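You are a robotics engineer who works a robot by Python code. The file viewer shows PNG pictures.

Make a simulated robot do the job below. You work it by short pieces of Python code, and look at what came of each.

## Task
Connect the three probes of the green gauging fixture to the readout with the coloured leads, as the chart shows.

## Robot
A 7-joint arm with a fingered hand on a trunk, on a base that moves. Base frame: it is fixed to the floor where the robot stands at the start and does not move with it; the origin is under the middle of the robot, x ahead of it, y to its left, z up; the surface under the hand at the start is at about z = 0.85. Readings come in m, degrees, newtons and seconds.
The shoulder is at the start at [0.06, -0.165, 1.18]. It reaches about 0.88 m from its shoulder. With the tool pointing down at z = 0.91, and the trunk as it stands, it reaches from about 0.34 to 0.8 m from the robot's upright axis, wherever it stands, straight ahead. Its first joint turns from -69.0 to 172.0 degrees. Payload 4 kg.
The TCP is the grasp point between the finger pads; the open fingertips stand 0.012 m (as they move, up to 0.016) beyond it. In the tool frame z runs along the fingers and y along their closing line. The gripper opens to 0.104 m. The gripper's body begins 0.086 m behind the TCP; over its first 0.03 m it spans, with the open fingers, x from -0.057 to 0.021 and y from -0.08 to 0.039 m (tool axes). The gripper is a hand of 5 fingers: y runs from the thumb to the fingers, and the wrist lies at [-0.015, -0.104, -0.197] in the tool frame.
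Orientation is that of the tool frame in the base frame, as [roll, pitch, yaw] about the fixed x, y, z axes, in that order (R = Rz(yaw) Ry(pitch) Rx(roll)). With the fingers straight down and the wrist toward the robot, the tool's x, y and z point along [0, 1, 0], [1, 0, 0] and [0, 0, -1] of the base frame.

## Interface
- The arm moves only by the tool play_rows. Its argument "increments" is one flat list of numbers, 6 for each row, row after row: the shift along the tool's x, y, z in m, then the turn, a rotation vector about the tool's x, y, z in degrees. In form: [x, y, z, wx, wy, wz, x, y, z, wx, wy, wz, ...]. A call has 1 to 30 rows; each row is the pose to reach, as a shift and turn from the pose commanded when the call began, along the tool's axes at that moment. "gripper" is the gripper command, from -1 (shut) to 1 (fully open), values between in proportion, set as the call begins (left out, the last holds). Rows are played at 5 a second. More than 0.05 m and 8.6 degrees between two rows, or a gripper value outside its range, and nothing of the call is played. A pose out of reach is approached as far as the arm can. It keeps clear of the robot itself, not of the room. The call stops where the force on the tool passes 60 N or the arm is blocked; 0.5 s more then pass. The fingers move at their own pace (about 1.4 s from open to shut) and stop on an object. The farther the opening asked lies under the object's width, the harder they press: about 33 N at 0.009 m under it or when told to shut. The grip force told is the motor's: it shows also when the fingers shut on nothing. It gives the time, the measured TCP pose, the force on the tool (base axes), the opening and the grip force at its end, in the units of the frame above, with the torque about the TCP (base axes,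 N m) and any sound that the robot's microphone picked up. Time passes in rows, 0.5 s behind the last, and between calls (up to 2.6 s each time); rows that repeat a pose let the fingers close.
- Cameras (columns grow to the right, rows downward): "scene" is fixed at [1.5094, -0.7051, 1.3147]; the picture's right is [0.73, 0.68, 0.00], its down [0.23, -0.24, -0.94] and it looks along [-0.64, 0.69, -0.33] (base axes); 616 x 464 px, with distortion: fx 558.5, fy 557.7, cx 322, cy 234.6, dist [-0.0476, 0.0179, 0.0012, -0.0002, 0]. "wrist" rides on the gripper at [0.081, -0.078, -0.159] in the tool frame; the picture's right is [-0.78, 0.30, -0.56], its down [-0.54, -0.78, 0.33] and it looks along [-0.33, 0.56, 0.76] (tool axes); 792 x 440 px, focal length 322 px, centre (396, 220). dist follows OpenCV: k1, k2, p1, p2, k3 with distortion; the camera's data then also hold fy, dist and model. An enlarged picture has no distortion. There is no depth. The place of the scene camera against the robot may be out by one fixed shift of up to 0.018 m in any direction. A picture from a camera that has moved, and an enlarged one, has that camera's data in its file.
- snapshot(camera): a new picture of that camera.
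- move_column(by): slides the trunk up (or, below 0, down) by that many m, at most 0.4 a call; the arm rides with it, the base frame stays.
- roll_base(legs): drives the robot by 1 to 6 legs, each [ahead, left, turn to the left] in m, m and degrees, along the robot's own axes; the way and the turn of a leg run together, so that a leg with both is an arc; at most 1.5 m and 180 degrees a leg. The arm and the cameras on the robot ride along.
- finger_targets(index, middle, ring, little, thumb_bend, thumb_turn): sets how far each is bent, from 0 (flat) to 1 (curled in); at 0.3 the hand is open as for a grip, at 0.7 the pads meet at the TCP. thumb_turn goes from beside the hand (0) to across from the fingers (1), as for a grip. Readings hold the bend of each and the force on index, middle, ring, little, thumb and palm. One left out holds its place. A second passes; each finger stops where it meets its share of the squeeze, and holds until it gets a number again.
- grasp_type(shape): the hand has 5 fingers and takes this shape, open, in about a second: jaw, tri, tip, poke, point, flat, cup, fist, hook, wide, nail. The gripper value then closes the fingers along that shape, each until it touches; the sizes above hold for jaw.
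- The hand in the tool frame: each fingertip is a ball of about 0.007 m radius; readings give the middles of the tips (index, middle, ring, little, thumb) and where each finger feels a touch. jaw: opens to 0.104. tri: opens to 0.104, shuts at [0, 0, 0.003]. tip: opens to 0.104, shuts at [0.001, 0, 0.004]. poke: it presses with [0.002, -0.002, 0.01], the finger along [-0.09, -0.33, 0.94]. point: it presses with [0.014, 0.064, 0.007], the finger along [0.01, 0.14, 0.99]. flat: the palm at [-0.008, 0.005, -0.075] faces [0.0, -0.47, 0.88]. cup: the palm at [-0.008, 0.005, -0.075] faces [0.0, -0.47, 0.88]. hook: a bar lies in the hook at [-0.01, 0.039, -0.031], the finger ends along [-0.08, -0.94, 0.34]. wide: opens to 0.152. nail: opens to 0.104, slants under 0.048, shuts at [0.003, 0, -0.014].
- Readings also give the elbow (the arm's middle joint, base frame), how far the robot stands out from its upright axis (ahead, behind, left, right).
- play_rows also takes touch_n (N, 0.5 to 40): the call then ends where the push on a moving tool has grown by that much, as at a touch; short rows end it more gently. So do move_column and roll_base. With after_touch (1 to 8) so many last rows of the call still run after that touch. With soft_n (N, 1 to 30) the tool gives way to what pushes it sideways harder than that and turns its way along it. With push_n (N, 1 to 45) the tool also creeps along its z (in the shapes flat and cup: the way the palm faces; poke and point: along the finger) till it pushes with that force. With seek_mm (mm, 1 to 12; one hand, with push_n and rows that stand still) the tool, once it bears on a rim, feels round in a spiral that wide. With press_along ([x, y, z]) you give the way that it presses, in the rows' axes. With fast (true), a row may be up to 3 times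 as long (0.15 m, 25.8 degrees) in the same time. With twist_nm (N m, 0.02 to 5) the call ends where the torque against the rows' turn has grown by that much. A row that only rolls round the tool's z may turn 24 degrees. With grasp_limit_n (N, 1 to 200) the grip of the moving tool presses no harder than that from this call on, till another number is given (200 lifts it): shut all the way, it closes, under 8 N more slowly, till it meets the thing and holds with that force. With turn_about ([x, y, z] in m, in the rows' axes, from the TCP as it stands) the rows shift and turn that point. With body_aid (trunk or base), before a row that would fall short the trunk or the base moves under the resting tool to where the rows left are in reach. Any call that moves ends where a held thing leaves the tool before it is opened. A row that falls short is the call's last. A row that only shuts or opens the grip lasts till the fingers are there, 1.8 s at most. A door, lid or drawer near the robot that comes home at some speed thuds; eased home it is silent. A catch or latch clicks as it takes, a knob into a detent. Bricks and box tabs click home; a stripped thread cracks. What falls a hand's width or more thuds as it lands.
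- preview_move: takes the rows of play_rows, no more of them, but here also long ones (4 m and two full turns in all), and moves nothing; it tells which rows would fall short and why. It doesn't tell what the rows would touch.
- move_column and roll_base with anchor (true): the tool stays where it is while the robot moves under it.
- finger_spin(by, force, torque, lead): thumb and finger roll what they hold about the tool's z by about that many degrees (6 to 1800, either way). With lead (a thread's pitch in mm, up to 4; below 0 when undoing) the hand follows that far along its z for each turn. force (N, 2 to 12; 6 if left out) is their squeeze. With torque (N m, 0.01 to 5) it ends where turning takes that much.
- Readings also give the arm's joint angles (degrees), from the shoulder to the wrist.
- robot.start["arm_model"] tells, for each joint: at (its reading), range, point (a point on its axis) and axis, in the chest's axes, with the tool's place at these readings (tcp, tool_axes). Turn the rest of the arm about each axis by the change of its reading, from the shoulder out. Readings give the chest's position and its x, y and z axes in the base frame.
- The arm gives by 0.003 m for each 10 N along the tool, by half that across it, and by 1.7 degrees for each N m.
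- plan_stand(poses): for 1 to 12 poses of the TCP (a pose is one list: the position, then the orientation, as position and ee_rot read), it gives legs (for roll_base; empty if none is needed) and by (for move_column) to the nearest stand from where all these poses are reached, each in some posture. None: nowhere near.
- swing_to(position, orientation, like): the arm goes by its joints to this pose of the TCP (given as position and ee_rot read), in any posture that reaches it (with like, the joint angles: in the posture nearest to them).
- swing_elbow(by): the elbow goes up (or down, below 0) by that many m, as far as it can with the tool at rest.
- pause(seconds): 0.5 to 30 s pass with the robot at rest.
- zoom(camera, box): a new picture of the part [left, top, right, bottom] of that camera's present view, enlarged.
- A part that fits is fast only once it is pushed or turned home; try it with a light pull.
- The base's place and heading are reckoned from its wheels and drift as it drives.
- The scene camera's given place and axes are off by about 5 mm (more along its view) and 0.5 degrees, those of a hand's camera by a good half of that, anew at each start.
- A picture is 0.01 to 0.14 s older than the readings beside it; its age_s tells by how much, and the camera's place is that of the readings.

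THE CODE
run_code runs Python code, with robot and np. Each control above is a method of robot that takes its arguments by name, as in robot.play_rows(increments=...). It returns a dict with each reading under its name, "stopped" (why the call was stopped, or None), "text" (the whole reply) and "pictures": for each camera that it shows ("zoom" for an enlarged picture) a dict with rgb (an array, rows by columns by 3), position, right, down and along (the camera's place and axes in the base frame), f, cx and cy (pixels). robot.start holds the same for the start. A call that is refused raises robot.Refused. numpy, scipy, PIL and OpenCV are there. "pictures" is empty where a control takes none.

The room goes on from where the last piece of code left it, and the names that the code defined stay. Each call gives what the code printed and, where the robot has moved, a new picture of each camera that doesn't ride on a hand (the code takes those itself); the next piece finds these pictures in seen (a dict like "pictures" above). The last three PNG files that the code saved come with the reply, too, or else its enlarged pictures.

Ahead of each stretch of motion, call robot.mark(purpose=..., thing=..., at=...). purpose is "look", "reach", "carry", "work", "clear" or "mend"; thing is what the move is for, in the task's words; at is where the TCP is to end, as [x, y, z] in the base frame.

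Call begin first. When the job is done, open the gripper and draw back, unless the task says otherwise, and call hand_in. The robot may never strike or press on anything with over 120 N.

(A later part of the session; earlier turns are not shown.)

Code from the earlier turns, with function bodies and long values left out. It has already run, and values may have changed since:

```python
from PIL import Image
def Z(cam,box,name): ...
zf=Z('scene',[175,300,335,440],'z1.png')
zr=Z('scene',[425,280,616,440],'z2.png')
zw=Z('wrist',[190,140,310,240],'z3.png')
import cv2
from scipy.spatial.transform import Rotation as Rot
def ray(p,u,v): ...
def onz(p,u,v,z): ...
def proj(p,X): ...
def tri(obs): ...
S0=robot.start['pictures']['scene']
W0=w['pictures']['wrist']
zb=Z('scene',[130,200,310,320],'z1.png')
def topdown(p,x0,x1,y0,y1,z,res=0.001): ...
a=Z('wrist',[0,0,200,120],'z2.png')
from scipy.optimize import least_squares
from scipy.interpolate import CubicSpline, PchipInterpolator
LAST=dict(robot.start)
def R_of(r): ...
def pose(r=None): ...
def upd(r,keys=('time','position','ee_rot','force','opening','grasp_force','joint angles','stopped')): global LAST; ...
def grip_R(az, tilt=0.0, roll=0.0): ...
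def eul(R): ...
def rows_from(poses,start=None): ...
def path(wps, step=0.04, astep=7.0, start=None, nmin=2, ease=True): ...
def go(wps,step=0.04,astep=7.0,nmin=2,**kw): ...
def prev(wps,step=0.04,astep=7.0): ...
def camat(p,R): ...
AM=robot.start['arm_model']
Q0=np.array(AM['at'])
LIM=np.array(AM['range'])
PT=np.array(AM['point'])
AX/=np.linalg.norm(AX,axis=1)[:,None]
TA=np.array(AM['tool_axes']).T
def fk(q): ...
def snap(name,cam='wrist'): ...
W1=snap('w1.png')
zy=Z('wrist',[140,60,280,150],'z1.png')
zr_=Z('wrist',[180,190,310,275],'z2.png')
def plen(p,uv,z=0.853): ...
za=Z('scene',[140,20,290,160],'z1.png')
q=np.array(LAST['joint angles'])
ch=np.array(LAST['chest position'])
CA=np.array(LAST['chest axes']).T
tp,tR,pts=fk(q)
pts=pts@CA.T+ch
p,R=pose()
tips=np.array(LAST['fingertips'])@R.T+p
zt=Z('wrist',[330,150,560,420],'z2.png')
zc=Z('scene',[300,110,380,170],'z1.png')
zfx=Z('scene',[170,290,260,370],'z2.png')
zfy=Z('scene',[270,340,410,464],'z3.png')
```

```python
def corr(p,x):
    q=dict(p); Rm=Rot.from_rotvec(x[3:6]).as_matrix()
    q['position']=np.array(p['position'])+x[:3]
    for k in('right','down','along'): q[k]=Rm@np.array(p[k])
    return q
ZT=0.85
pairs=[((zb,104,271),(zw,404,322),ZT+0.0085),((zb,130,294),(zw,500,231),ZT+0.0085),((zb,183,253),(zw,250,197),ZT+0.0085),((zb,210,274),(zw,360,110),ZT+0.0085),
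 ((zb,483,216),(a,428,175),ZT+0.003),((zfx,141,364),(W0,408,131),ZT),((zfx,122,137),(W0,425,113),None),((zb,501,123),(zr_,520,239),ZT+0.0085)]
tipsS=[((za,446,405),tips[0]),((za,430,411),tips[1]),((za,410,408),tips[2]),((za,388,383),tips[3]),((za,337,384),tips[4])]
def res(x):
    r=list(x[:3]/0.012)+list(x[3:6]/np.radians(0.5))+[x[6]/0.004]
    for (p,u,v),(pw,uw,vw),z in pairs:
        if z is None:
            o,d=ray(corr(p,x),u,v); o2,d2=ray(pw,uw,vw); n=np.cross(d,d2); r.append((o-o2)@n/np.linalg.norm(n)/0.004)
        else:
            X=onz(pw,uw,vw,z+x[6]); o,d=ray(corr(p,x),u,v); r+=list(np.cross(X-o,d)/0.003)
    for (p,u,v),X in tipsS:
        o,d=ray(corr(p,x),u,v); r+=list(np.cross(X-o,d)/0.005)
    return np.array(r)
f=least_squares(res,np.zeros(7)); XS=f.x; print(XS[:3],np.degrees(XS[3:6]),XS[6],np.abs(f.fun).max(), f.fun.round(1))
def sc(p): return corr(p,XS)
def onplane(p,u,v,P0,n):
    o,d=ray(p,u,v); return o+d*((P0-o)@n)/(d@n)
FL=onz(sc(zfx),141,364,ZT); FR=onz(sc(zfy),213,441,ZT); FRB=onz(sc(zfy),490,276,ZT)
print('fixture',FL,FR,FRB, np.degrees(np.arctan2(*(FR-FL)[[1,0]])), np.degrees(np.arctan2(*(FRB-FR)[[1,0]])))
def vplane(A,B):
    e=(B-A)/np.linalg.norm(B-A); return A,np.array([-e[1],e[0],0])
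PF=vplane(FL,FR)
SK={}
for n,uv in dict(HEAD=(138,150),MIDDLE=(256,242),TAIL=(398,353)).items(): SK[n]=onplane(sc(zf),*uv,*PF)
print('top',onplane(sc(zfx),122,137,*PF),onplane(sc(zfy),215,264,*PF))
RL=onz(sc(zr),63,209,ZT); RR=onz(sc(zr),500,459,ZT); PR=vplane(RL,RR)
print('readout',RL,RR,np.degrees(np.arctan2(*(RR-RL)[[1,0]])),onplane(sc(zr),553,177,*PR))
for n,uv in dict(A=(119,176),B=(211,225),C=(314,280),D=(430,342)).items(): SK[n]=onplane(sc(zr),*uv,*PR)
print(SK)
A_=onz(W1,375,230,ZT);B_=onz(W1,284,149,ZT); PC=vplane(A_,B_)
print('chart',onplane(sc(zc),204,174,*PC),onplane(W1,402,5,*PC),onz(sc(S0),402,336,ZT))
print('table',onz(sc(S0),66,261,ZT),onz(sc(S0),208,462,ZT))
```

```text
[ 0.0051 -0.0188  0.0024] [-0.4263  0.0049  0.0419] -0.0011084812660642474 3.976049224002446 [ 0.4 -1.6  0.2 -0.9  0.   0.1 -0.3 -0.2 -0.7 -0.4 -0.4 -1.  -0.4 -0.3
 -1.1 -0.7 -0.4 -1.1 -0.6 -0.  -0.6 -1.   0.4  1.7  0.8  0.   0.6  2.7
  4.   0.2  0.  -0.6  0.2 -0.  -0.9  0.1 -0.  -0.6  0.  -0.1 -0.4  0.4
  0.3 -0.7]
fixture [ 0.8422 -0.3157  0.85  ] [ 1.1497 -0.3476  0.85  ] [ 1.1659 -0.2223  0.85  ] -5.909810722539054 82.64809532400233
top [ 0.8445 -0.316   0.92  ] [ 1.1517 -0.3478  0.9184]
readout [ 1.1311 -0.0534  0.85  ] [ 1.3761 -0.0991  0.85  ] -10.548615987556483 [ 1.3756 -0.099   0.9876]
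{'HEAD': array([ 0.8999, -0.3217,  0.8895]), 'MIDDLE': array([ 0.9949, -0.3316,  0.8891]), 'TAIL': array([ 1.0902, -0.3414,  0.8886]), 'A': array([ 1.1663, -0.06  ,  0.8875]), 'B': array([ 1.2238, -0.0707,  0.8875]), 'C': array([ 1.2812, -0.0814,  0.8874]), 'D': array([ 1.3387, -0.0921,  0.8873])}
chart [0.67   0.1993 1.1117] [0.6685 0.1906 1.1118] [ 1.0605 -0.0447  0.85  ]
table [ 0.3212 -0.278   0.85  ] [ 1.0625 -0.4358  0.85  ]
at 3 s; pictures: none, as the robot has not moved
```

```python
def ik(pc,Rc,q0,w0=0.002):
    def f(q):
        t,R,_=fk(q); return np.r_[(t-pc)*10,Rot.from_matrix(R@Rc.T).as_rotvec()*2,(q-q0)*w0*np.pi/180*10]
    s=least_squares(f,np.clip(q0,LIM[:,0]+1,LIM[:,1]-1),bounds=(LIM[:,0],LIM[:,1]),max_nfev=40)
    t,R,pts=fk(s.x); return s.x,np.linalg.norm(t-pc),np.degrees(Rot.from_matrix(R@Rc.T).magnitude()),pts
def Rz(d): return Rot.from_euler('z',d,degrees=True).as_matrix()
def track(poses,base,zc_,q):
    out=[]
    for p,R in poses:
        B=Rz(base[2]); c=np.array([base[0],base[1],zc_])
        q,e,ea,pts=ik(B.T@(p-c),B.T@R,q); out.append((q,e,ea,pts@B.T+c))
    return out
# chart panel samples
e1=np.array([0.987,-0.162,0]); CB=np.array([0.642,0.042,0.85]); CT=np.array([0.670,0.199,1.112])
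CH=np.array([CB+(CT-CB)*v+e1*0.43*u for u in np.linspace(0,1,44) for v in np.linspace(0,1,32)])
def clr(pts):
    seg=np.array([pts[3]+(pts[5]-pts[3])*t for t in np.linspace(0,1,17)])
    d=np.linalg.norm(seg[:,None]-CH[None],axis=2).min(1); return d[-1].round(3),d[:-2].min().round(3)
q=np.array(LAST['joint angles'])
for base in [(0.11,0.3665,0),(0.11,0.5,0),(0.11,0.55,0),(0.12,0.55,-9)]:
    p,R=pose(); B=Rz(base[2]); st=(B@(p-[0.02,0.3665,0])+[base[0],base[1],0],B@R)
    ps=path([((0.60,0.35,0.97),grip_R(183,8)),((0.65,0.342,0.863),grip_R(183,8))],start=st)
    o=track(ps,base,1.18,q)
    print(base,st[0],'maxerr',max(x[1] for x in o).round(4)); 
    for i in (len(o)//3,len(o)*2//3,len(o)-1): print('  ',o[i][0].round(),o[i][3][3],o[i][3][5],clr(o[i][3]))
print(robot.plan_stand(poses=[[0.65,0.342,0.863]+list(eul(grip_R(183,8)))])['text'])
```

```text
(0.11, 0.3665, 0) [0.5597 0.1046 1.0867] maxerr 0.0524
   [-33. 131.  37. 123. 110. -34.  17.] [ 0.3095 -0.043   1.366 ] [0.5096 0.1848 1.2619] (np.float64(0.22), np.float64(0.25))
   [-66. 139.  60. 103. 134. -45. -38.] [ 0.4181 -0.003   1.2818] [0.6104 0.238  1.1939] (np.float64(0.109), np.float64(0.125))
   [-66. 147.  37.  97. 164. -30. -84.] [0.4414 0.0308 1.2856] [0.6275 0.2026 1.0891] (np.float64(0.043), np.float64(0.067))
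(0.11, 0.5, 0) [0.5597 0.2381 1.0867] maxerr 0.0207
   [-26. 117.  29. 120. 116. -43.  -1.] [0.2576 0.0421 1.3218] [0.5096 0.231  1.2619] (np.float64(0.222), np.float64(0.248))
   [-59. 125.  50. 101. 141. -55. -56.] [0.3529 0.0699 1.2786] [0.6104 0.241  1.1939] (np.float64(0.11), np.float64(0.132))
   [-66. 145.  30.  85. 164. -46. -92.] [0.435  0.1523 1.2812] [0.6651 0.2548 1.0829] (np.float64(0.063), np.float64(0.055))
(0.11, 0.55, 0) [0.5597 0.2881 1.0867] maxerr 0.0198
   [-23. 113.  26. 117. 117. -46.  -8.] [0.2402 0.0799 1.3046] [0.5096 0.2483 1.2619] (np.float64(0.225), np.float64(0.25))
   [-55. 121.  45.  97. 143. -59. -64.] [0.3323 0.1067 1.2781] [0.6104 0.2421 1.1939] (np.float64(0.11), np.float64(0.135))
   [-66. 141.  28.  82. 164. -51. -97.] [0.4215 0.1814 1.2749] [0.6661 0.2548 1.0812] (np.float64(0.064), np.float64(0.058))
(0.12, 0.55, -9) [0.5232 0.221  1.0867] maxerr 0.0364
   [-26. 118.  29. 121. 116. -43.  -0.] [0.1942 0.0768 1.3265] [0.4684 0.2315 1.2661] (np.float64(0.256), np.float64(0.286))
   [-63. 131.  54.  96. 143. -59. -63.] [0.325  0.1043 1.277 ] [0.6028 0.2408 1.1935] (np.float64(0.114), np.float64(0.139))
   [-66. 147.  32.  86. 164. -46. -97.] [0.3943 0.1654 1.2843] [0.6371 0.2461 1.0912] (np.float64(0.061), np.float64(0.073))
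legs: [[0.15, 0.0, 0.0]]
by: 0.0
at 3 s; pictures: scene
```

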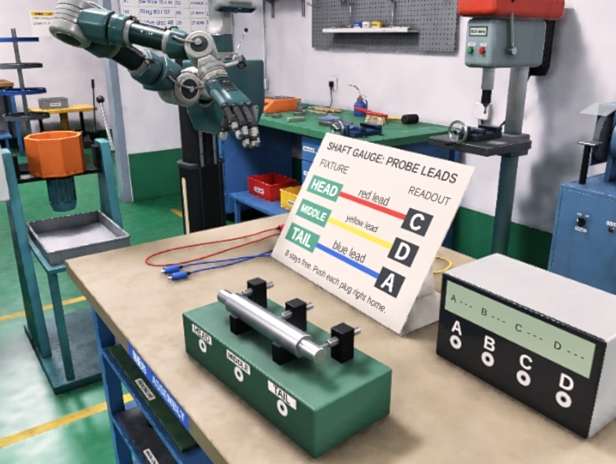

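```python
KX=[np.array([[0,-a[2],a[1]],[a[2],0,-a[0]],[-a[1],a[0],0]]) for a in AX]; KX2=[k@k for k in KX]; I3=np.eye(3); TCP0=np.array(AM['tcp'])
def fkj(q):
    R=I3;t=np.zeros(3);pts=np.zeros((7,3));ax=np.zeros((7,3)); d=np.radians(q-Q0)
    for i in range(7):
        pts[i]=R@PT[i]+t; ax[i]=R@AX[i]
        Ri=I3+np.sin(d[i])*KX[i]+(1-np.cos(d[i]))*KX2[i]
        t=t+R@(PT[i]-Ri@PT[i]); R=R@Ri
    p=R@TCP0+t
    return p,R@TA,pts,np.vstack([np.cross(ax,p-pts).T,ax.T])
def rv(R): return cv2.Rodrigues(R)[0].ravel()
MID=LIM.mean(1); HALF=(LIM[:,1]-LIM[:,0])/2
def ik2(pc,Rc,q,it=40,ns=0.0):
    q=np.array(q,float)
    for k in range(it):
        p,R,pts,J=fkj(q); e=np.r_[pc-p,rv(Rc@R.T)*0.3]; J=J*np.r_[1,1,1,.3,.3,.3][:,None]
        if np.abs(e).max()<2e-4 and (ns==0 or k>5): break
        Jp=J.T@np.linalg.inv(J@J.T+1e-4*np.eye(6)); dq=Jp@e
        if ns and k<5: dq+=(np.eye(7)-Jp@J)@(-ns*((q-MID)/HALF)**5)
        m=np.abs(dq).max(); dq*=min(1,0.4/max(m,1e-9))
        q=np.clip(q+np.degrees(dq),LIM[:,0],LIM[:,1])
    p,R,pts,J=fkj(q); return q,np.linalg.norm(pc-p),np.degrees(np.linalg.norm(rv(Rc@R.T))),pts
rng=np.random.default_rng(0)
def sols(p,R,base,zc_,n=80):
    B=Rz(base[2]); c=np.array([base[0],base[1],zc_]); out=[]
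    for i in range(n):
        q,e,ea,pts=ik2(B.T@(np.array(p)-c),B.T@R,rng.uniform(LIM[:,0],LIM[:,1]))
        if e<0.001 and ea<0.3: out.append((q,pts@B.T+c,np.minimum(q-LIM[:,0],LIM[:,1]-q).min()))
    return out
for base,zz in [((0.11,0.3665,0),1.18),((0.11,0.5,0),1.18),((0.12,0.55,0),1.18),((0.12,0.55,0),1.3)]:
    o=sols((0.65,0.342,0.863),grip_R(183,8),base,zz,150); o=[x for x in o if x[0][3]>0]
    o.sort(key=lambda x:(x[0][5]>0,x[1][3][2])); print(base,zz,len(o))
    for x in o[::max(1,len(o)//10)]: print('   ',x[0].round(),x[1][3].round(2),round(x[2]),clr(x[1]))
```

```text
(0.11, 0.3665, 0) 1.18 33
    [  40.    0.   -7.   76.   47. -114.  -65.] [0.4  0.2  0.93] 1 (np.float64(0.067), np.float64(0.068))
    [ 45.  16. -30.  76.  71. -99. -56.] [0.42 0.12 0.96] 16 (np.float64(0.067), np.float64(0.057))
    [ 51.  23. -44.  76.  83. -90. -53.] [0.43 0.08 0.99] 25 (np.float64(0.067), np.float64(0.049))
    [ 56.  27. -53.  76.  90. -84. -53.] [0.43 0.07 1.02] 31 (np.float64(0.067), np.float64(0.043))
    [ 71.  33. -81.  76. 110. -69. -56.] [0.45 0.04 1.09] 46 (np.float64(0.067), np.float64(0.032))
    [  91.   30. -114.   76.  138.  -54.  -67.] [0.47 0.05 1.18] 26 (np.float64(0.067), np.float64(0.025))
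    [ 51.  23. -44.  76. -96.  89. 127.] [0.43 0.08 0.99] 26 (np.float64(0.067), np.float64(0.048))
    [ 54.  26. -50.  76. -92.  86. 127.] [0.43 0.07 1.01] 29 (np.float64(0.067), np.float64(0.045))
    [ 66.  31. -71.  76. -77.  74. 126.] [0.44 0.04 1.06] 41 (np.float64(0.067), np.float64(0.035))
    [  85.   32. -104.   76.  -51.   58.  117.] [0.47 0.04 1.15] 43 (np.float64(0.067), np.float64(0.026))
    [ 106.   19. -146.   76.   -2.   46.   89.] [0.49 0.11 1.26] 1 (np.float64(0.067), np.float64(0.026))
(0.11, 0.5, 0) 1.18 45
    [  41.   19.   -9.   74.   63. -114.  -70.] [0.4  0.23 0.95] 1 (np.float64(0.067), np.float64(0.07))
    [ 50.  36. -39.  74.  90. -95. -66.] [0.39 0.15 1.01] 20 (np.float64(0.067), np.float64(0.057))
    [ 56.  41. -53.  74.  99. -88. -66.] [0.4  0.13 1.04] 27 (np.float64(0.067), np.float64(0.053))
    [  88.   45. -109.   74.  135.  -65.  -78.] [0.42 0.11 1.16] 29 (np.float64(0.067), np.float64(0.04))
    [  41.   21.  -13.   74. -113.  111.  111.] [0.39 0.22 0.96] 4 (np.float64(0.067), np.float64(0.068))
    [ 51.  38. -43.  74. -87.  92. 114.] [0.39 0.14 1.02] 23 (np.float64(0.067), np.float64(0.056))
    [ 64.  44. -68.  74. -71.  81. 112.] [0.4  0.12 1.07] 34 (np.float64(0.067), np.float64(0.048))
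    [ 77.  46. -91.  74. -57.  71. 107.] [0.41 0.11 1.13] 44 (np.float64(0.067), np.float64(0.043))
    [ 92. -22. 116.  74.  97. 100.  38.] [0.49 0.45 1.18] 1 (np.float64(0.067), np.float64(0.078))
    [104. -13. 140.  74.  77.  85.  39.] [0.5  0.4  1.25] 7 (np.float64(0.067), np.float64(0.069))
    [ 106.   33. -147.   74.   -9.   56.   82.] [0.45 0.16 1.25] 0 (np.float64(0.067), np.float64(0.038))
    [106.  -9. 147.  74.  71.  81.  40.] [0.5  0.38 1.26] 0 (np.float64(0.067), np.float64(0.066))
(0.12, 0.55, 0) 1.18 61
    [  40.   25.   -8.   73.   67. -115.  -74.] [0.39 0.25 0.96] 0 (np.float64(0.067), np.float64(0.072))
    [  45.   38.  -30.   73.   87. -101.  -70.] [0.39 0.19 1.  ] 14 (np.float64(0.067), np.float64(0.062))
    [  78.  -20.   93.   73.  -67. -115. -143.] [0.5  0.48 1.11] 0 (np.float64(0.067), np.float64(0.086))
    [  99.   45. -130.   73.  151.  -63.  -91.] [0.43 0.16 1.21] 13 (np.float64(0.067), np.float64(0.042))
    [  41.   28.  -13.   73. -108.  112.  108.] [0.39 0.23 0.96] 3 (np.float64(0.067), np.float64(0.069))
    [ 59.  48. -59.  73. -74.  86. 108.] [0.39 0.15 1.06] 29 (np.float64(0.067), np.float64(0.054))
    [ 82. -19.  99.  73. 108. 112.  36.] [0.5  0.48 1.13] 3 (np.float64(0.067), np.float64(0.085))
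    [ 89. -18. 111.  73.  98. 105.  34.] [0.51 0.47 1.17] 5 (np.float64(0.067), np.float64(0.082))
    [ 103.   42. -139.   73.  -21.   61.   84.] [0.44 0.17 1.23] 8 (np.float64(0.067), np.float64(0.042))
    [ 107.   39. -147.   73.  -13.   60.   80.] [0.44 0.18 1.24] 0 (np.float64(0.067), np.float64(0.042))
    [107.  -3. 147.  73.  67.  81.  37.] [0.51 0.4  1.26] 0 (np.float64(0.067), np.float64(0.068))
(0.12, 0.55, 0) 1.3 70
    [  36.    8.   16.   60.   32. -114.  -98.] [0.39 0.34 1.04] 1 (np.float64(0.067), np.float64(0.076))
    [ 36.  26. -17.  60.  68. -99. -86.] [0.38 0.25 1.06] 16 (np.float64(0.067), np.float64(0.065))
    [ 45.  37. -48.  60.  93. -85. -84.] [0.39 0.19 1.11] 30 (np.float64(0.067), np.float64(0.056))
    [  78.  -11.  118.   60.  -79.  -93. -144.] [0.51 0.44 1.22] 12 (np.float64(0.067), np.float64(0.074))
    [  35.   12.    8.   60. -139.  111.   85.] [0.39 0.31 1.04] 4 (np.float64(0.067), np.float64(0.073))
    [ 45.  37. -47.  60. -87.  85.  97.] [0.39 0.19 1.11] 30 (np.float64(0.067), np.float64(0.056))
    [ 61. -14.  84.  60. 133. 109.  44.] [0.47 0.45 1.14] 6 (np.float64(0.067), np.float64(0.081))
    [ 68.  43. -97.  60. -51.  66.  89.] [0.42 0.17 1.2 ] 49 (np.float64(0.067), np.float64(0.045))
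    [  78.   41. -118.   60.  -34.   61.   82.] [0.44 0.18 1.24] 29 (np.float64(0.067), np.float64(0.042))
    [ 89.  -1. 147.  60.  73.  77.  36.] [0.52 0.38 1.28] 0 (np.float64(0.067), np.float64(0.065))
at 3 s; pictures: none, as the robot has not moved
```

```python
for n,(t,b) in dict(Y1=((168,216),(340,128)),Y2=((310,340),(470,243))).items():
    T=onz(zy,*t,0.8585);B=onz(zy,*b,0.8585); print(n,T,B,np.linalg.norm(T-B),np.degrees(np.arctan2(*(T-B)[[1,0]])))
for n,(t,b) in dict(R1=((215,203),(403,356)),R2=((349,92),(520,239))).items():
    T=onz(zr_,*t,0.8585);B=onz(zr_,*b,0.8585); print(n,T,B,np.linalg.norm(T-B),np.degrees(np.arctan2(*(T-B)[[1,0]])))
c=[onz(zr_,*uv,0.8585) for uv in [(225,260),(280,208),(388,298),(338,349)]]
print('dia',np.linalg.norm(c[0]-c[1]),np.linalg.norm(c[2]-c[3]),'len',np.linalg.norm(c[1]-c[2]),np.linalg.norm(c[0]-c[3]),'pin',np.linalg.norm((c[0]+c[1])/2-onz(zr_,215,203,0.8585)))
q=np.array(LAST['joint angles']); ch=np.array(LAST['chest position'])
for P in [(0.42,0.2,1.1),(0.44,0.22,1.05),(0.44,0.2,1.0)]:
    qq,e,ea,pts=ik2(np.array(P)-ch,grip_R(180,8),[45,38,-30,100,87,-90,-60],ns=0.3)
    print(P,qq.round(),e,pts[3]+ch)
    for t in np.linspace(0,1,7):
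        p_,R_,pts,_=fkj(q+(qq-q)*t); print('   ',(p_+ch).round(2),(pts[3]+ch).round(2),np.linalg.norm(CH-(p_+ch),axis=1).min().round(2))
```

```text
Y1 [0.6217 0.3446 0.8585] [0.6714 0.3356 0.8585] 0.050491400202757226 169.69862834304215
Y2 [0.6142 0.3054 0.8585] [0.6647 0.2963 0.8585] 0.05133330134922578 169.77019602432867
R1 [0.5199 0.223  0.8585] [0.5101 0.1738 0.8585] 0.050137774991484675 78.79060603497106
R2 [0.557  0.2153 0.8585] [0.547  0.1665 0.8585] 0.0498051627810643 78.41013661980844
dia 0.015757406804670842 0.015194187800180314 len 0.029487436841996312 0.02929117540253323 pin 0.009833462235836444
(0.42, 0.2, 1.1) [  62.   56.  -32.  110.  117. -102.  -30.] 6.793449116429655e-07 [ 0.2644 -0.0702  1.1031]
    [0.47 0.11 1.09] [ 0.1  -0.09  1.36] 0.21
    [0.45 0.07 1.09] [ 0.08 -0.11  1.3 ] 0.23
    [0.44 0.07 1.08] [ 0.08 -0.13  1.24] 0.24
    [0.43 0.09 1.07] [ 0.1  -0.13  1.18] 0.24
    [0.43 0.12 1.07] [ 0.15 -0.13  1.13] 0.24
    [0.42 0.16 1.08] [ 0.2  -0.1   1.11] 0.24
    [0.42 0.2  1.1 ] [ 0.26 -0.07  1.1 ] 0.25
(0.44, 0.22, 1.05) [ 57.  52. -34. 109. 110. -98. -33.] 4.866409207561389e-07 [ 0.2698 -0.0578  1.0772]
    [0.47 0.11 1.09] [ 0.1  -0.09  1.36] 0.21
    [0.45 0.07 1.08] [ 0.08 -0.12  1.3 ] 0.23
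    [0.44 0.06 1.06] [ 0.09 -0.13  1.23] 0.23
    [0.44 0.08 1.05] [ 0.11 -0.13  1.17] 0.23
    [0.44 0.12 1.04] [ 0.15 -0.12  1.12] 0.22
    [0.44 0.17 1.04] [ 0.21 -0.1   1.09] 0.22
    [0.44 0.22 1.05] [ 0.27 -0.06  1.08] 0.23
(0.44, 0.2, 1.0) [ 48.  55. -32. 109. 107. -95. -40.] 4.2271084291519537e-07 [ 0.2418 -0.0685  1.0589]
    [0.47 0.11 1.09] [ 0.1  -0.09  1.36] 0.21
    [0.45 0.07 1.08] [ 0.09 -0.11  1.3 ] 0.23
    [0.44 0.06 1.05] [ 0.09 -0.13  1.23] 0.23
    [0.44 0.07 1.03] [ 0.1  -0.13  1.17] 0.23
    [0.43 0.1  1.01] [ 0.14 -0.12  1.12] 0.22
    [0.44 0.15 1.  ] [ 0.19 -0.1   1.08] 0.22
    [0.44 0.2  1.  ] [ 0.24 -0.07  1.06] 0.23
at 3 s; pictures: none, as the robot has not moved
```

```python
robot.mark(purpose='reach',thing='yellow lead plug',at=[0.54,0.38,1.02])
r=upd(robot.grasp_type(shape='tri')); print(r['fingertips'],r['bend'])
r=upd(robot.swing_to(position=[0.44,0.21,1.02],orientation=[float(v) for v in eul(grip_R(175,7))],like=[50,50,-30,109,105,-98,-38])); print(r['elbow'],r['stands out'])
if not r['stopped']:
    r=upd(robot.roll_base(legs=[[0.10,0.17,0]])); print(r['robot x, y, heading'],r['elbow'],r['chest position'])
W2=snap('w2.png'); P2=pose()
```

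```text
{'time': 3.7, 'position': [0.4696, 0.1043, 1.0865], 'ee_rot': [180.0, 0.0, 90.3], 'force': [0.7, -1.3, 0.3], 'opening': 0.1021, 'grasp_force': 0.0, 'joint angles': [-1.5, 120.3, 8.2, 128.6, 88.8, -49.3, 51.7], 'stopped': None}
[[0.0099, 0.0591, 0.0034], [-0.0087, 0.059, 0.0034], [-0.0244, -0.0077, -0.0503], [-0.0377, -0.0091, -0.0565], [-0.0003, -0.0585, 0.0019]] [0.31, 0.3, 0.92, 0.92, 0.3, 0.97]
{'time': 7.1, 'position': [0.4401, 0.2098, 1.0198], 'ee_rot': [179.8, -7.0, 175.1], 'force': [0.6, 0.2, 1.0], 'opening': 0.1021, 'grasp_force': 0.0, 'joint angles': [47.1, 53.6, -27.3, 112.6, 104.1, -95.7, -31.5], 'stopped': None}
[0.2492, -0.0625, 1.0519] [0.501, 0.24, 0.24, 0.518]
{'time': 9.3, 'position': [0.5377, 0.3787, 1.0194], 'ee_rot': [179.8, -7.0, 175.2], 'force': [-1.0, 0.4, 0.3], 'opening': 0.1021, 'grasp_force': 0.1, 'joint angles': [47.1, 53.6, -27.4, 112.6, 104.1, -95.7, -31.4], 'stopped': None}
[0.117, 0.5388, 0.2] [0.3443, 0.1072, 1.0536] [0.1205, 0.5344, 1.1802]
at 9 s; pictures: scene, w2.png
```

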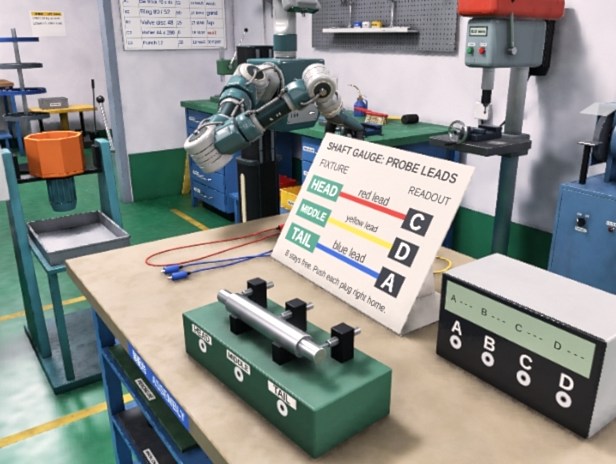

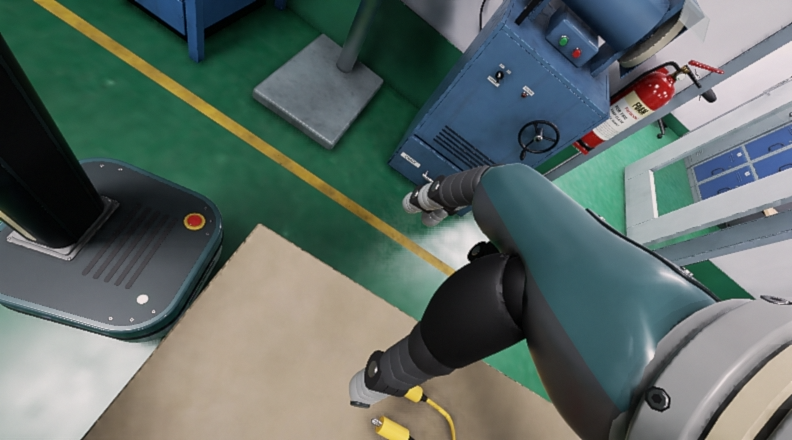

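```python
zy2=Z('wrist',[350,370,476,440],'z1.png')
print(onz(W2,374,422,0.8585),onz(W2,259,224,0.85))
WR=np.array([-0.015,-0.104,-0.197])
def wclr(ps): return [round(float(np.linalg.norm(CH-(p+R@WR),axis=1).min()),3) for p,R in ps]
wp=[((0.615,0.372,0.93),grip_R(175,7))]
print(wclr(path(wp,0.025)))
pr=prev(wp,0.025)
if 'fall short' not in pr['text'] or 'no row' in pr['text']:
    robot.mark(purpose='reach',thing='yellow lead plug',at=[0.615,0.372,0.93])
    r=go(wp,0.025,gripper=-0.38); print(r['elbow'],r['fingertips'])
    W3=snap('w3.png'); P3=pose()
```

```text
[0.6208 0.3093 0.8585] [0.4443 0.4531 0.85  ]
[0.153, 0.138, 0.119, 0.101, 0.085, 0.075, 0.072]
7 every row is in reach
fingertips at the last pose, as now bent (base frame): [[0.61, 0.431, 0.929], [0.628, 0.43, 0.925], [0.645, 0.361, 0.982], [0.657, 0.36, 0.988], [0.609, 0.312, 0.929]]
{'time': 11.6, 'position': [0.6149, 0.3712, 0.9314], 'ee_rot': [179.8, -7.0, 175.2], 'force': [-0.7, 0.1, -0.8], 'opening': 0.031, 'grasp_force': 0.1, 'joint angles': [45.6, 45.9, -33.4, 94.4, 94.2, -92.7, -47.2], 'stopped': None}
[0.3661, 0.1418, 1.0205] [[0.0092, 0.0232, 0.0039], [-0.0088, 0.0231, 0.0037], [-0.0251, -0.006, -0.0551], [-0.0365, -0.0087, -0.0615], [0.0002, -0.0233, 0.0023]]
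at 12 s; pictures: scene, z1.png, w3.png
```

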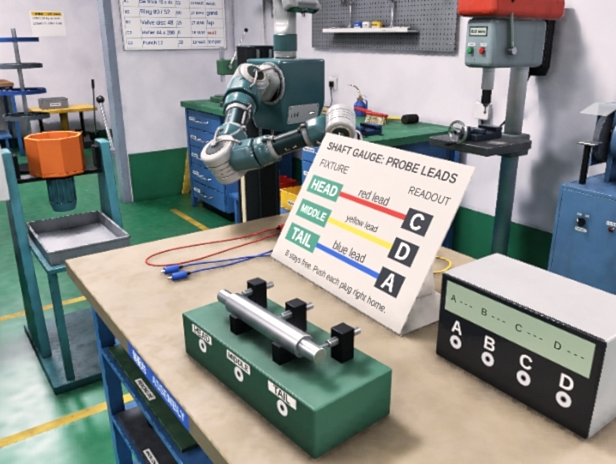

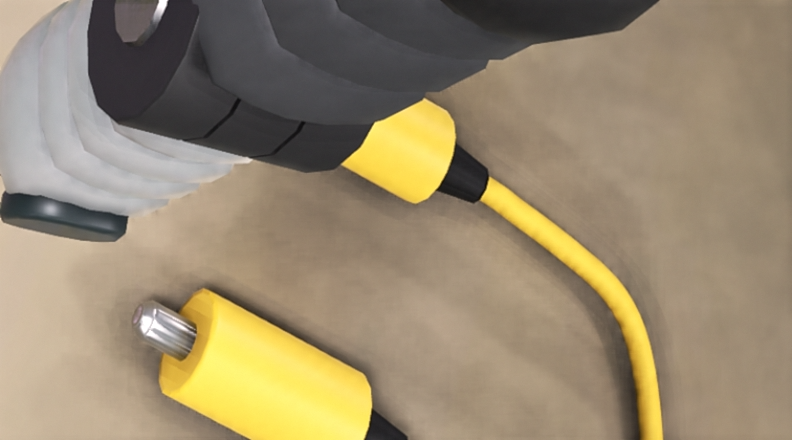

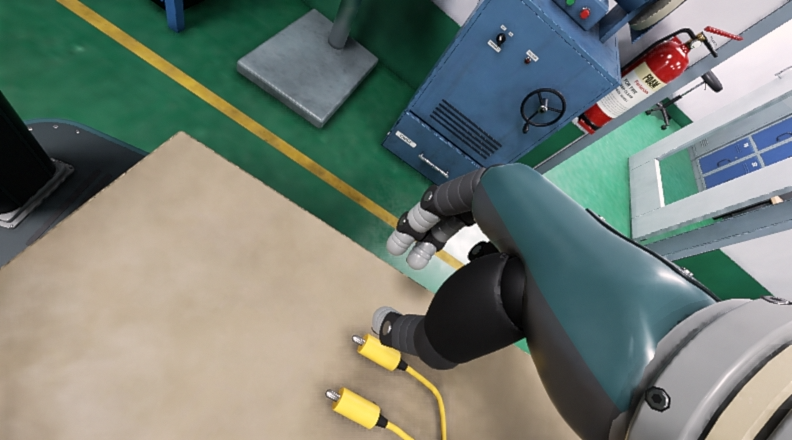

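```python
from PIL import ImageDraw
def overlay(p,name,balls=(),pts=(),lines=()):
    im=Image.fromarray(p['rgb']).convert('RGB'); d=ImageDraw.Draw(im)
    for X,rad in balls:
        uv=proj(p,X)[0]; rr=rad*p['f']/((X-p['position'])@p['along']); d.ellipse([uv[0]-rr,uv[1]-rr,uv[0]+rr,uv[1]+rr],outline=(255,0,255))
    for X in pts:
        uv=proj(p,X)[0]; d.line([uv[0]-5,uv[1],uv[0]+5,uv[1]],fill=(0,255,0)); d.line([uv[0],uv[1]-5,uv[0],uv[1]+5],fill=(0,255,0))
    for L in lines: d.line([tuple(x) for x in proj(p,L)],fill=(0,255,255))
    im.save(name)
def tipsw(r=None):
    r=r or LAST; p,R=pose(r); return np.array(r['fingertips'])@R.T+p
zy3=Z('wrist',[310,320,450,440],'z1.png')
zt3=Z('wrist',[340,215,480,345],'z2.png')
overlay(zt3,'z2.png',balls=[(t,0.007) for t in tipsw()[[0,1,4]]])
zs=Z('scene',[290,90,390,165],'z3.png')
p,R=pose(); print(R.T@(W3['position']-p), R.T@np.stack([W3['right'],W3['down'],W3['along']],1))
p,R=P2; print(R.T@(W2['position']-p), R.T@np.stack([W2['right'],W2['down'],W2['along']],1))
```

```text
[ 0.0816 -0.0765 -0.1589] [[-0.7763 -0.5338 -0.3351]
 [ 0.295  -0.7775  0.5554]
 [-0.5569  0.3323  0.7611]]
[ 0.0818 -0.0768 -0.1602] [[-0.776  -0.5339 -0.3357]
 [ 0.295  -0.7779  0.5549]
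 [-0.5574  0.3316  0.7612]]
at 12 s; pictures: z1.png, z2.png, z3.png
```

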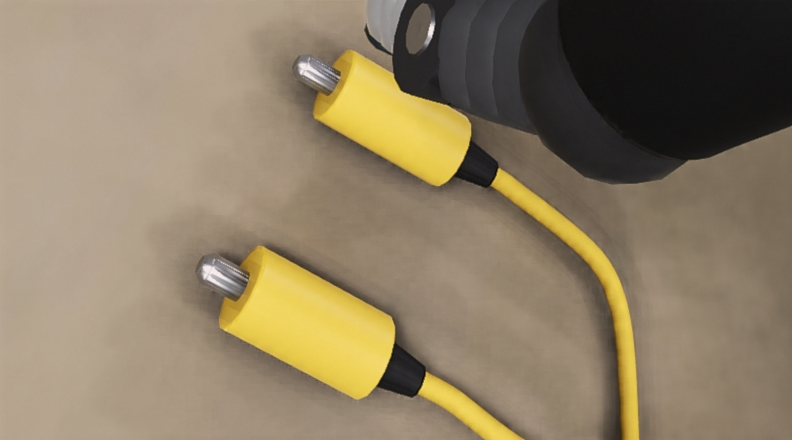

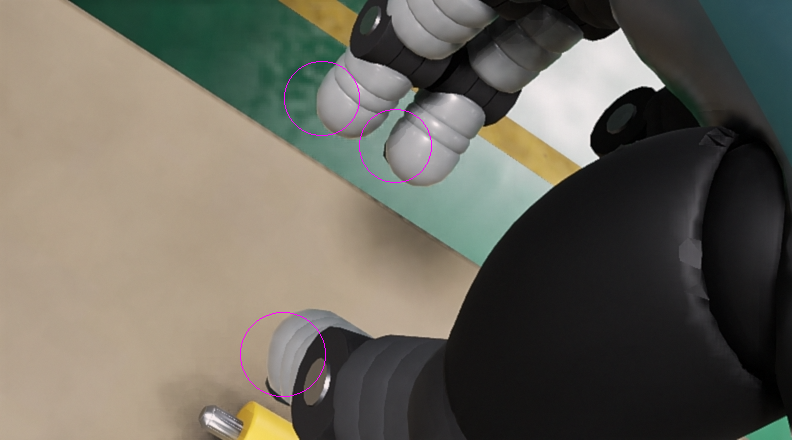

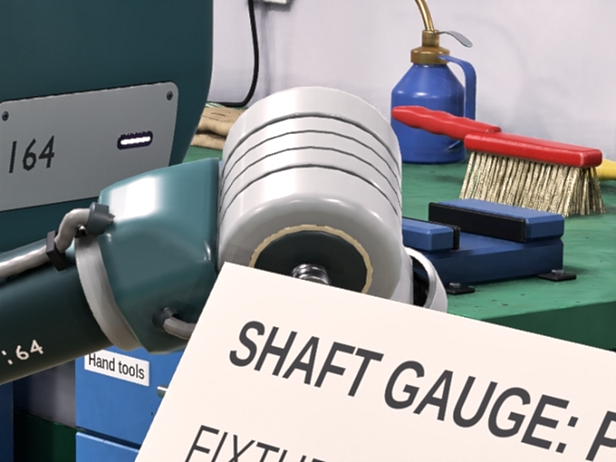

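```python
def wc(p,x=None):
    x=XW if x is None else x
    C=np.stack([p['right'],p['down'],p['along']],1); q=dict(p)
    q['position']=np.array(p['position'])+C@x[:3]; C2=C@Rot.from_rotvec(x[3:6]).as_matrix()
    q['right'],q['down'],q['along']=C2.T
    return q
def drift(p,d,c):
    q=dict(p); B=Rz(d[2]); c=np.array([c[0],c[1],0]); q['position']=B@(p['position']-c)+c+[d[0],d[1],0]
    for k in('right','down','along'): q[k]=B@p[k]
    return q
# nominal camera in tool frame
CAMp=np.array([0.0813,-0.0775,-0.1592]); CAMR=Rot.from_matrix(np.array([[-0.776,-0.5344,-0.335],[0.296,-0.7774,0.555],[-0.557,0.3316,0.7615]])).as_matrix()
def toolcam(p):
    q=dict(p); q['position']=CAMp.copy(); q['right'],q['down'],q['along']=CAMR.T; return q
ztc=Z('wrist',[140,100,230,170],'z1.png')
tipobs=[(toolcam(zt3),352,102,LAST['fingertips'][0]),(toolcam(zt3),421,150,LAST['fingertips'][1]),(toolcam(zt3),311,352,LAST['fingertips'][4]),
        (toolcam(zt),348,91,[0.0062,0.0583,0.0031]),(toolcam(zt),262,395,[-0.0003,-0.0585,0.0019])]
stat={'y1t':[(1,zy,168,216),(2,zy3,298,65)],'y1b':[(1,zy,340,128),(2,zy3,492,177),(2,zy2,483,190)],'y2t':[(1,zy,310,340),(2,zy3,202,266),(2,zy2,139,317)],'y2b':[(1,zy,470,243),(2,zy3,420,384)]}
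def resb(x):
    r=list(x[:3]/0.003)+list(x[3:6]/np.radians(0.3))+list(x[6:8]/0.003)+[x[8]/0.2,(x[9]-0.8578)/0.002]
    for p,u,v,X in tipobs:
        o,d=ray(wc(p,x),u,v); r+=list(np.cross(np.array(X)-o,d)/0.0025)
    for i,(n,ob) in enumerate(stat.items()):
        X=np.r_[x[10+2*i:12+2*i],x[9]]
        for s,p,u,v in ob:
            q=wc(p,x)
            if s==1: q=drift(q,x[6:9],(0.02,0.37))
            o,d=ray(q,u,v); r+=list(np.cross(X-o,d)/0.001)
    return np.array(r)
x0=np.r_[np.zeros(9),0.858,0.62,0.345,0.67,0.335,0.614,0.305,0.665,0.296]
f=least_squares(resb,x0,x_scale=0.01); XW=f.x[:6].copy(); print(f.x[:3],np.degrees(f.x[3:6]),f.x[6:],f.fun.round(1))
for x in (np.zeros(6),XW):
    T=onz(wc(zy3,x),298,65,0.858);B=onz(wc(zy3,x),492,177,0.858); print(T,B,np.linalg.norm(T-B),np.degrees(np.arctan2(*(T-B)[[1,0]])))
print(tri([(wc(zy3),492,177),(wc(zy2),483,190)]),tri([(wc(zy3),202,266),(wc(zy2),139,317)]))
```

```text
[-0.0039 -0.0013  0.0004] [ 0.0794 -0.1954 -0.0454] [-0.0003  0.0005  0.0344  0.8578  0.6202  0.35    0.6691  0.3414  0.6131
  0.311   0.6623  0.3023] [-1.3 -0.4  0.1  0.3 -0.7 -0.2 -0.1  0.2  0.2 -0.  -0.2 -0.4  0.1 -0.
 -0.1  0.1 -0.3  0.  -0.2 -0.1 -0.3  0.2  0.6 -0.2  0.4  0.2  0.2  0.2
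 -0.2 -0.2 -0.1 -0.1 -0.3 -0.2  0.3  0.5  0.2 -0.1 -0.2 -0.1  0.1  0.5
  0.2  0.1 -0.3  0.  -0.2 -0.1 -0.1 -0.2 -0.4 -0.2  0.2  0.4  0.1]
[0.6255 0.3497 0.858 ] [0.674  0.3414 0.858 ] 0.049200625115766373 170.34375377612517
[0.6203 0.3498 0.858 ] [0.6684 0.3417 0.858 ] 0.04875862417398243 170.4562011061959
(array([0.6646, 0.3404, 0.8653]), [np.float64(3.969971517648361e-05), np.float64(3.969971517650389e-05)]) (array([0.6136, 0.3109, 0.8572]), [np.float64(0.00021129501335156903), np.float64(0.00021129501335153487)])
at 12 s; pictures: z1.png
```

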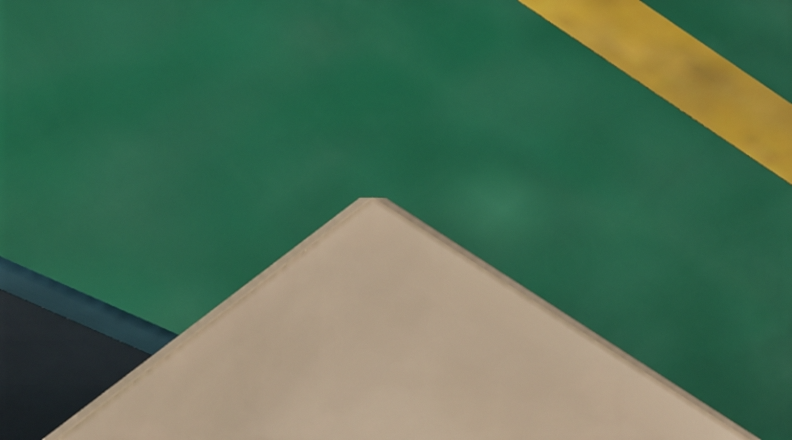

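```python
def u2(az): return np.array([np.cos(np.radians(az)),np.sin(np.radians(az)),0])
Cy=np.array([0.6444,0.3457,0]); ux=u2(170.4); uy=np.cross([0,0,-1],ux)
G=Cy-0.003*ux+0.001*uy; Rg=grip_R(174,7); Zv=np.array([0,0,1.])
wp=[(G+0.032*ux+0.005*uy+0.888*Zv,Rg),(G+0.012*ux+0.871*Zv,Rg),(G+0.867*Zv,Rg)]
print(G,wclr(path(wp,0.012)))
robot.mark(purpose='reach',thing='yellow lead plug',at=list(G+0.862*Zv))
r=go(wp,0.012,gripper=-0.52,touch_n=4)
if not r['stopped']:
    r=go([(G+0.858*Zv,Rg)],0.002,touch_n=2.5)
print(r['text'])
W4=snap('w4.png'); z4=Z('wrist',[330,220,470,340],'z1.png')
```

```text
[0.6475 0.3462 0.    ] [0.069, 0.066, 0.064, 0.063, 0.063, 0.063, 0.061, 0.06, 0.061, 0.061]
{'time': 15.5, 'position': [0.6471, 0.3466, 0.8665], 'ee_rot': [-179.6, -7.2, 173.5], 'force': [0.6, -0.3, -1.2], 'opening': 0.0242, 'grasp_force': 0.0, 'joint angles': [44.0, 43.0, -35.2, 81.9, 90.3, -89.8, -57.8], 'stopped': None}
{'time': 17.3, 'position': [0.6482, 0.3461, 0.8635], 'ee_rot': [179.9, -6.9, 174.0], 'force': [1.4, -0.4, 2.6], 'opening': 0.0241, 'grasp_force': 0.0, 'joint angles': [43.5, 42.9, -35.1, 81.7, 90.4, -89.4, -58.9], 'stopped': "stopped in row 6: the force on the tool changed by as much as was asked; the commanded pose now lies on the row's line, as far along as the tool got"}
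time: 17.3
position: [0.6482, 0.3461, 0.8635]
ee_rot: [179.9, -6.9, 174.0]
force: [1.4, -0.4, 2.6]
ft_torque: [0.02, -0.04, 0.0]
opening: 0.0241
grasp_force: 0.0
shape: tri
bend: [0.6, 0.61, 0.95, 0.96, 0.6, 1.0]
finger forces: [0.0, 2.0, 0.0, 0.1, 0.0, 0.0]
fingertips: [[0.0082, 0.0195, 0.0039], [-0.0074, 0.019, 0.004], [-0.0251, -0.006, -0.0551], [-0.036, -0.0076, -0.0609], [0.0001, -0.0196, 0.0028]]
touch: [-, [-0.0131, 0.0174, 0.0124], -, -, -]
joint angles: [43.5, 42.9, -35.1, 81.7, 90.4, -89.4, -58.9]
elbow: [0.3701, 0.1525, 1.0065]
joints allow a turn about the tool's z of: [210.0, -120.0]
trunk travel left (down, up): [-0.676, 0.234]
robot x, y, heading: [0.117, 0.539, 0.2]
stands out: [0.605, 0.24, 0.24, 0.468]
chest position: [0.1205, 0.5345, 1.1808]
chest axes: [[1.0, 0.007, -0.0025], [-0.0069, 1.0, 0.0029], [0.0025, -0.0029, 1.0]]
stopped in row 6: the force on the tool changed by as much as was asked; the commanded pose now lies on the row's line, as far along as the tool got
at 17 s; pictures: scene, w4.png, z1.png
```

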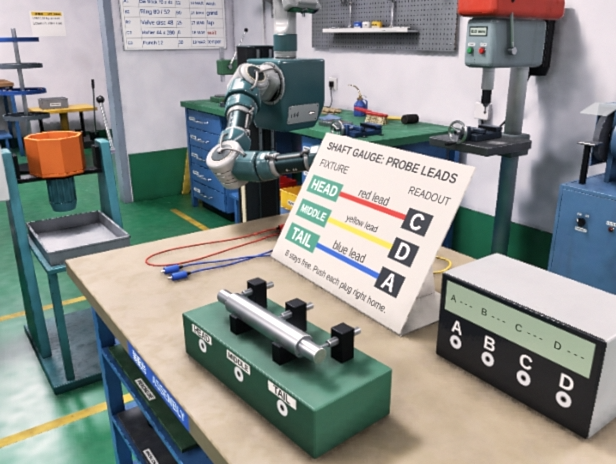

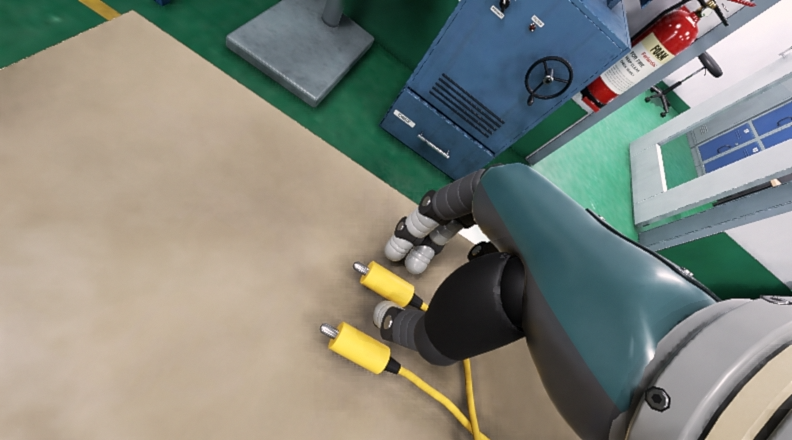

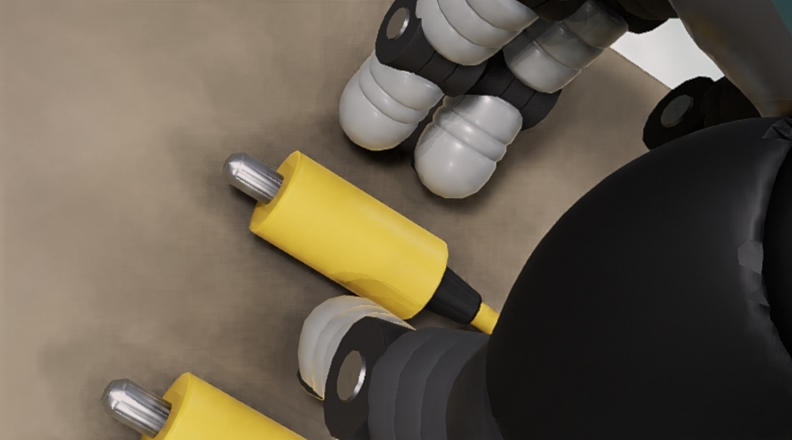

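```python
p,R=pose()
T=onz(wc(z4),228,163,0.858);B=onz(wc(z4),477,313,0.858)
print(T,B,np.linalg.norm(T-B),R.T@(T-p),R.T@(B-p),R.T@((T+B)/2-p))
print(tri([(wc(z4),228,163),(wc(zy3),298,65),(wc(zy),168,216)]),tri([(wc(z4),477,313),(wc(zy3),492,177),(wc(zy2),483,190)]))
overlay(wc(z4),'z1.png',balls=[(t,0.007) for t in tipsw()[[0,1,4]]])
```

```text
[0.6193 0.3495 0.858 ] [0.6681 0.3414 0.858 ] 0.049500611663532326 [0.0282 0.0004 0.009 ] [-0.0208 -0.0026  0.003 ] [ 0.0037 -0.0011  0.006 ]
(array([0.6197, 0.3493, 0.8586]), [np.float64(0.0005009509121150713), np.float64(0.0005064332614336195), np.float64(0.0003152401208766338)]) (array([0.6678, 0.3412, 0.8594]), [np.float64(0.0003792387417046591), np.float64(0.0002973346624307596), np.float64(0.00044437944183709166)])
at 17 s; pictures: z1.png
```

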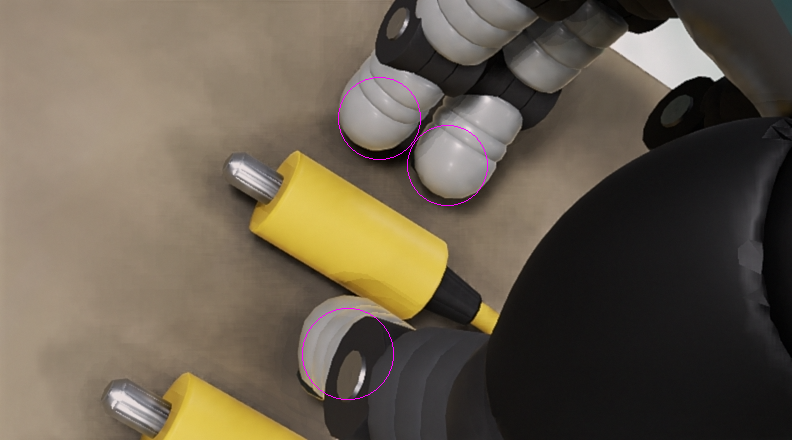

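```python
robot.mark(purpose='reach',thing='yellow lead plug',at=[0.648,0.346,0.863])
r=upd(robot.play_rows(increments=[0,0,0,0,0,0],gripper=-1,grasp_limit_n=25)); print(r['text'])
z5=Z('wrist',[330,220,470,340],'z1.png')
```

```text
{'time': 18.4, 'position': [0.6479, 0.3463, 0.8634], 'ee_rot': [179.9, -6.9, 174.1], 'force': [0.1, 0.1, 2.0], 'opening': 0.0095, 'grasp_force': 24.6, 'joint angles': [43.5, 42.9, -35.1, 81.6, 90.5, -89.4, -59.0], 'stopped': None}
time: 18.4
position: [0.6479, 0.3463, 0.8634]
ee_rot: [179.9, -6.9, 174.1]
force: [0.1, 0.1, 2.0]
mean force: [0.25, 0.29, 2.4]
ft_torque: [0.0, 0.0, -0.01]
opening: 0.0095
grasp_force: 24.6
shape: tri
bend: [0.66, 0.68, 0.95, 0.96, 0.65, 1.0]
finger forces: [3.1, 2.6, 0.0, 0.0, 5.3, 0.0]
fingertips: [[0.0091, 0.011, 0.0041], [-0.0079, 0.0108, 0.0041], [-0.0251, -0.006, -0.0551], [-0.0357, -0.0077, -0.0626], [0.0, -0.0145, 0.0034]]
touch: [[0.0088, 0.0059, 0.0052], [-0.0088, 0.0047, 0.0049], -, -, [-0.0006, -0.0089, 0.0051]]
joint angles: [43.5, 42.9, -35.1, 81.6, 90.5, -89.4, -59.0]
elbow: [0.3701, 0.1525, 1.0065]
joints allow a turn about the tool's z of: [210.0, -120.0]
trunk travel left (down, up): [-0.676, 0.234]
robot x, y, heading: [0.117, 0.539, 0.2]
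stands out: [0.605, 0.24, 0.24, 0.468]
chest position: [0.1202, 0.5347, 1.1808]
chest axes: [[1.0, 0.007, -0.0023], [-0.007, 1.0, 0.0027], [0.0023, -0.0027, 1.0]]
at 18 s; pictures: scene, z1.png
```

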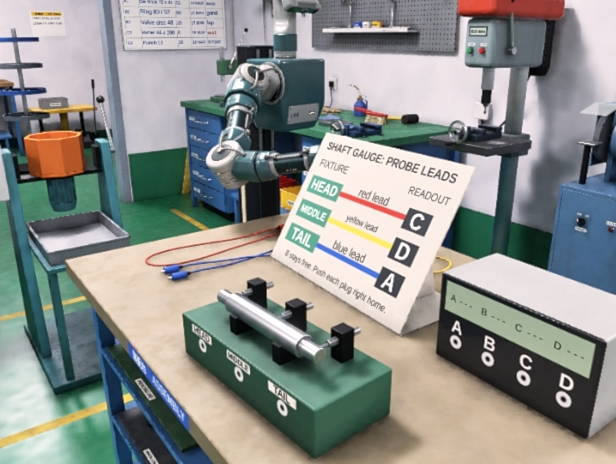

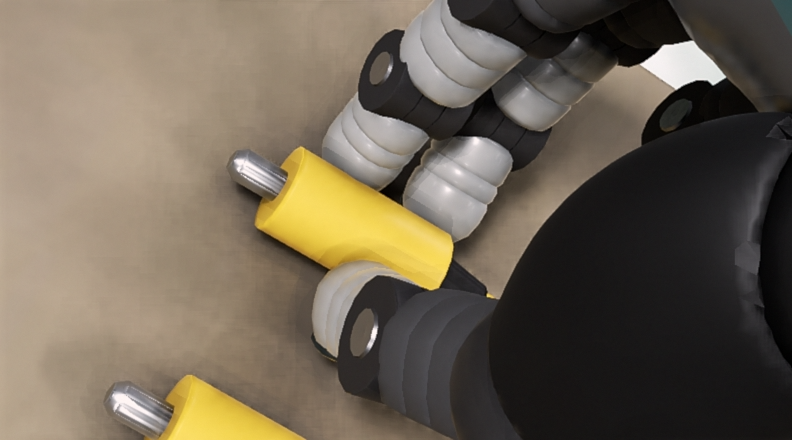

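```python
T0=np.array([0.331,-0.281,0]); TAZ=-9.3; EX=u2(TAZ); EY=u2(TAZ+90)
def tw(x,y,z=0): return T0+x*EX+y*EY+z*Zv
def wt(P): return np.array([(P-T0)@EX,(P-T0)@EY,P[2]])
for k,v in SK.items(): print(k,wt(v))
print('fix',wt(FL),wt(FR),wt(FRB),'read',wt(RL),wt(RR))
def best(p,R,base,zc_,seeds):
    B=Rz(base[2]); c=np.array([base[0],base[1],zc_]); b=(-1,None,None)
    for s in seeds:
        q=np.array(s,float)
        for k in range(3): q,e,ea,pts=ik2(B.T@(np.array(p)-c),B.T@R,q,ns=0.4,it=15)
        if e<0.002 and ea<0.5:
            m=np.minimum(q-LIM[:,0],LIM[:,1]-q).min()
            if m>b[0]: b=(m,q,pts@B.T+c)
    return b
seeds=[[45,50,-40,90,90,-80,0],[45,70,-60,90,90,-60,80]]
tasks={'D':(SK['D']-0.018*u2(79.4),79.4),'A':(SK['A']-0.018*u2(79.4),79.4),'MID':(SK['MIDDLE']-0.018*u2(84),84),'HEAD':(SK['HEAD']-0.018*u2(84),84),'TAIL':(SK['TAIL']-0.018*u2(84),84),
 'lane':(tw(0.3,0.27,0.863),171),'blue':(np.array([0.587,-0.15,0.863]),-99)}
for h in (80.7,60,45):
    rel=np.radians(h-TAZ); sup=0.14*(abs(np.cos(rel))+abs(np.sin(rel)))+0.1
    for xb in (0.35,0.5,0.65):
        b=tw(xb,-sup-0.07); s=''
        for n,(p,az) in tasks.items():
            m,q,pts=best(p,grip_R(az,7),(b[0],b[1],h),1.2,seeds); s+=' %s:%d'%(n,m)
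            if n in('D','MID') and q is not None: s+=str(q.round().astype(int).tolist())
        print(h,xb,b[:2],s)
```

```text
HEAD [0.568  0.0518 0.8895]
MIDDLE [0.6634 0.0574 0.8891]
TAIL [0.759  0.0631 0.8886]
A [0.7886 0.3531 0.8875]
B [0.847  0.3518 0.8875]
C [0.9055 0.3505 0.8874]
D [0.9639 0.3493 0.8873]
fix [0.5101 0.0483 0.85  ] [0.8187 0.0666 0.85  ] [0.8144 0.1929 0.85  ] read [0.7528 0.3539 0.85  ] [1.0019 0.3484 0.85  ]
80.7 0.35 [ 0.6263 -0.6435]  D:16[70, 38, -44, 18, 20, -67, 78] A:25 MID:3[47, 75, -71, 137, 41, -111, 148] HEAD:-1 TAIL:13 lane:41 blue:41
80.7 0.5 [ 0.7743 -0.6677]  D:27[68, 47, -72, 60, 39, -87, 107] A:14 MID:-1 HEAD:-1 TAIL:-1 lane:23 blue:18
80.7 0.65 [ 0.9224 -0.692 ]  D:15[72, 39, -80, 71, 43, -99, 124] A:8 MID:-1 HEAD:-1 TAIL:-1 lane:-1 blue:-1
60 0.35 [ 0.6198 -0.6834]  D:-1 A:-1 MID:5[72, 44, -91, 119, 44, -110, 141] HEAD:4 TAIL:13 lane:17 blue:9
60 0.5 [ 0.7678 -0.7076]  D:-1 A:4 MID:3[84, 17, -106, 116, 63, -111, 169] HEAD:-1 TAIL:4 lane:-1 blue:-1
60 0.65 [ 0.9158 -0.7319]  D:13[77, -10, -77, 16, 34, -82, 104] A:-1 MID:-1 HEAD:-1 TAIL:-1 lane:-1 blue:-1
45 0.35 [ 0.6174 -0.6981]  D:-1 A:-1 MID:8[75, 23, -94, 107, 44, -107, 135] HEAD:7 TAIL:15 lane:-1 blue:-1
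45 0.5 [ 0.7654 -0.7224]  D:-1 A:-1 MID:7[85, 0, -106, 105, 61, -108, 159] HEAD:3 TAIL:7 lane:-1 blue:-1
45 0.65 [ 0.9134 -0.7466]  D:-1 A:-1 MID:-1 HEAD:-1 TAIL:7 lane:-1 blue:-1
at 18 s; pictures: none, as the robot has not moved
```

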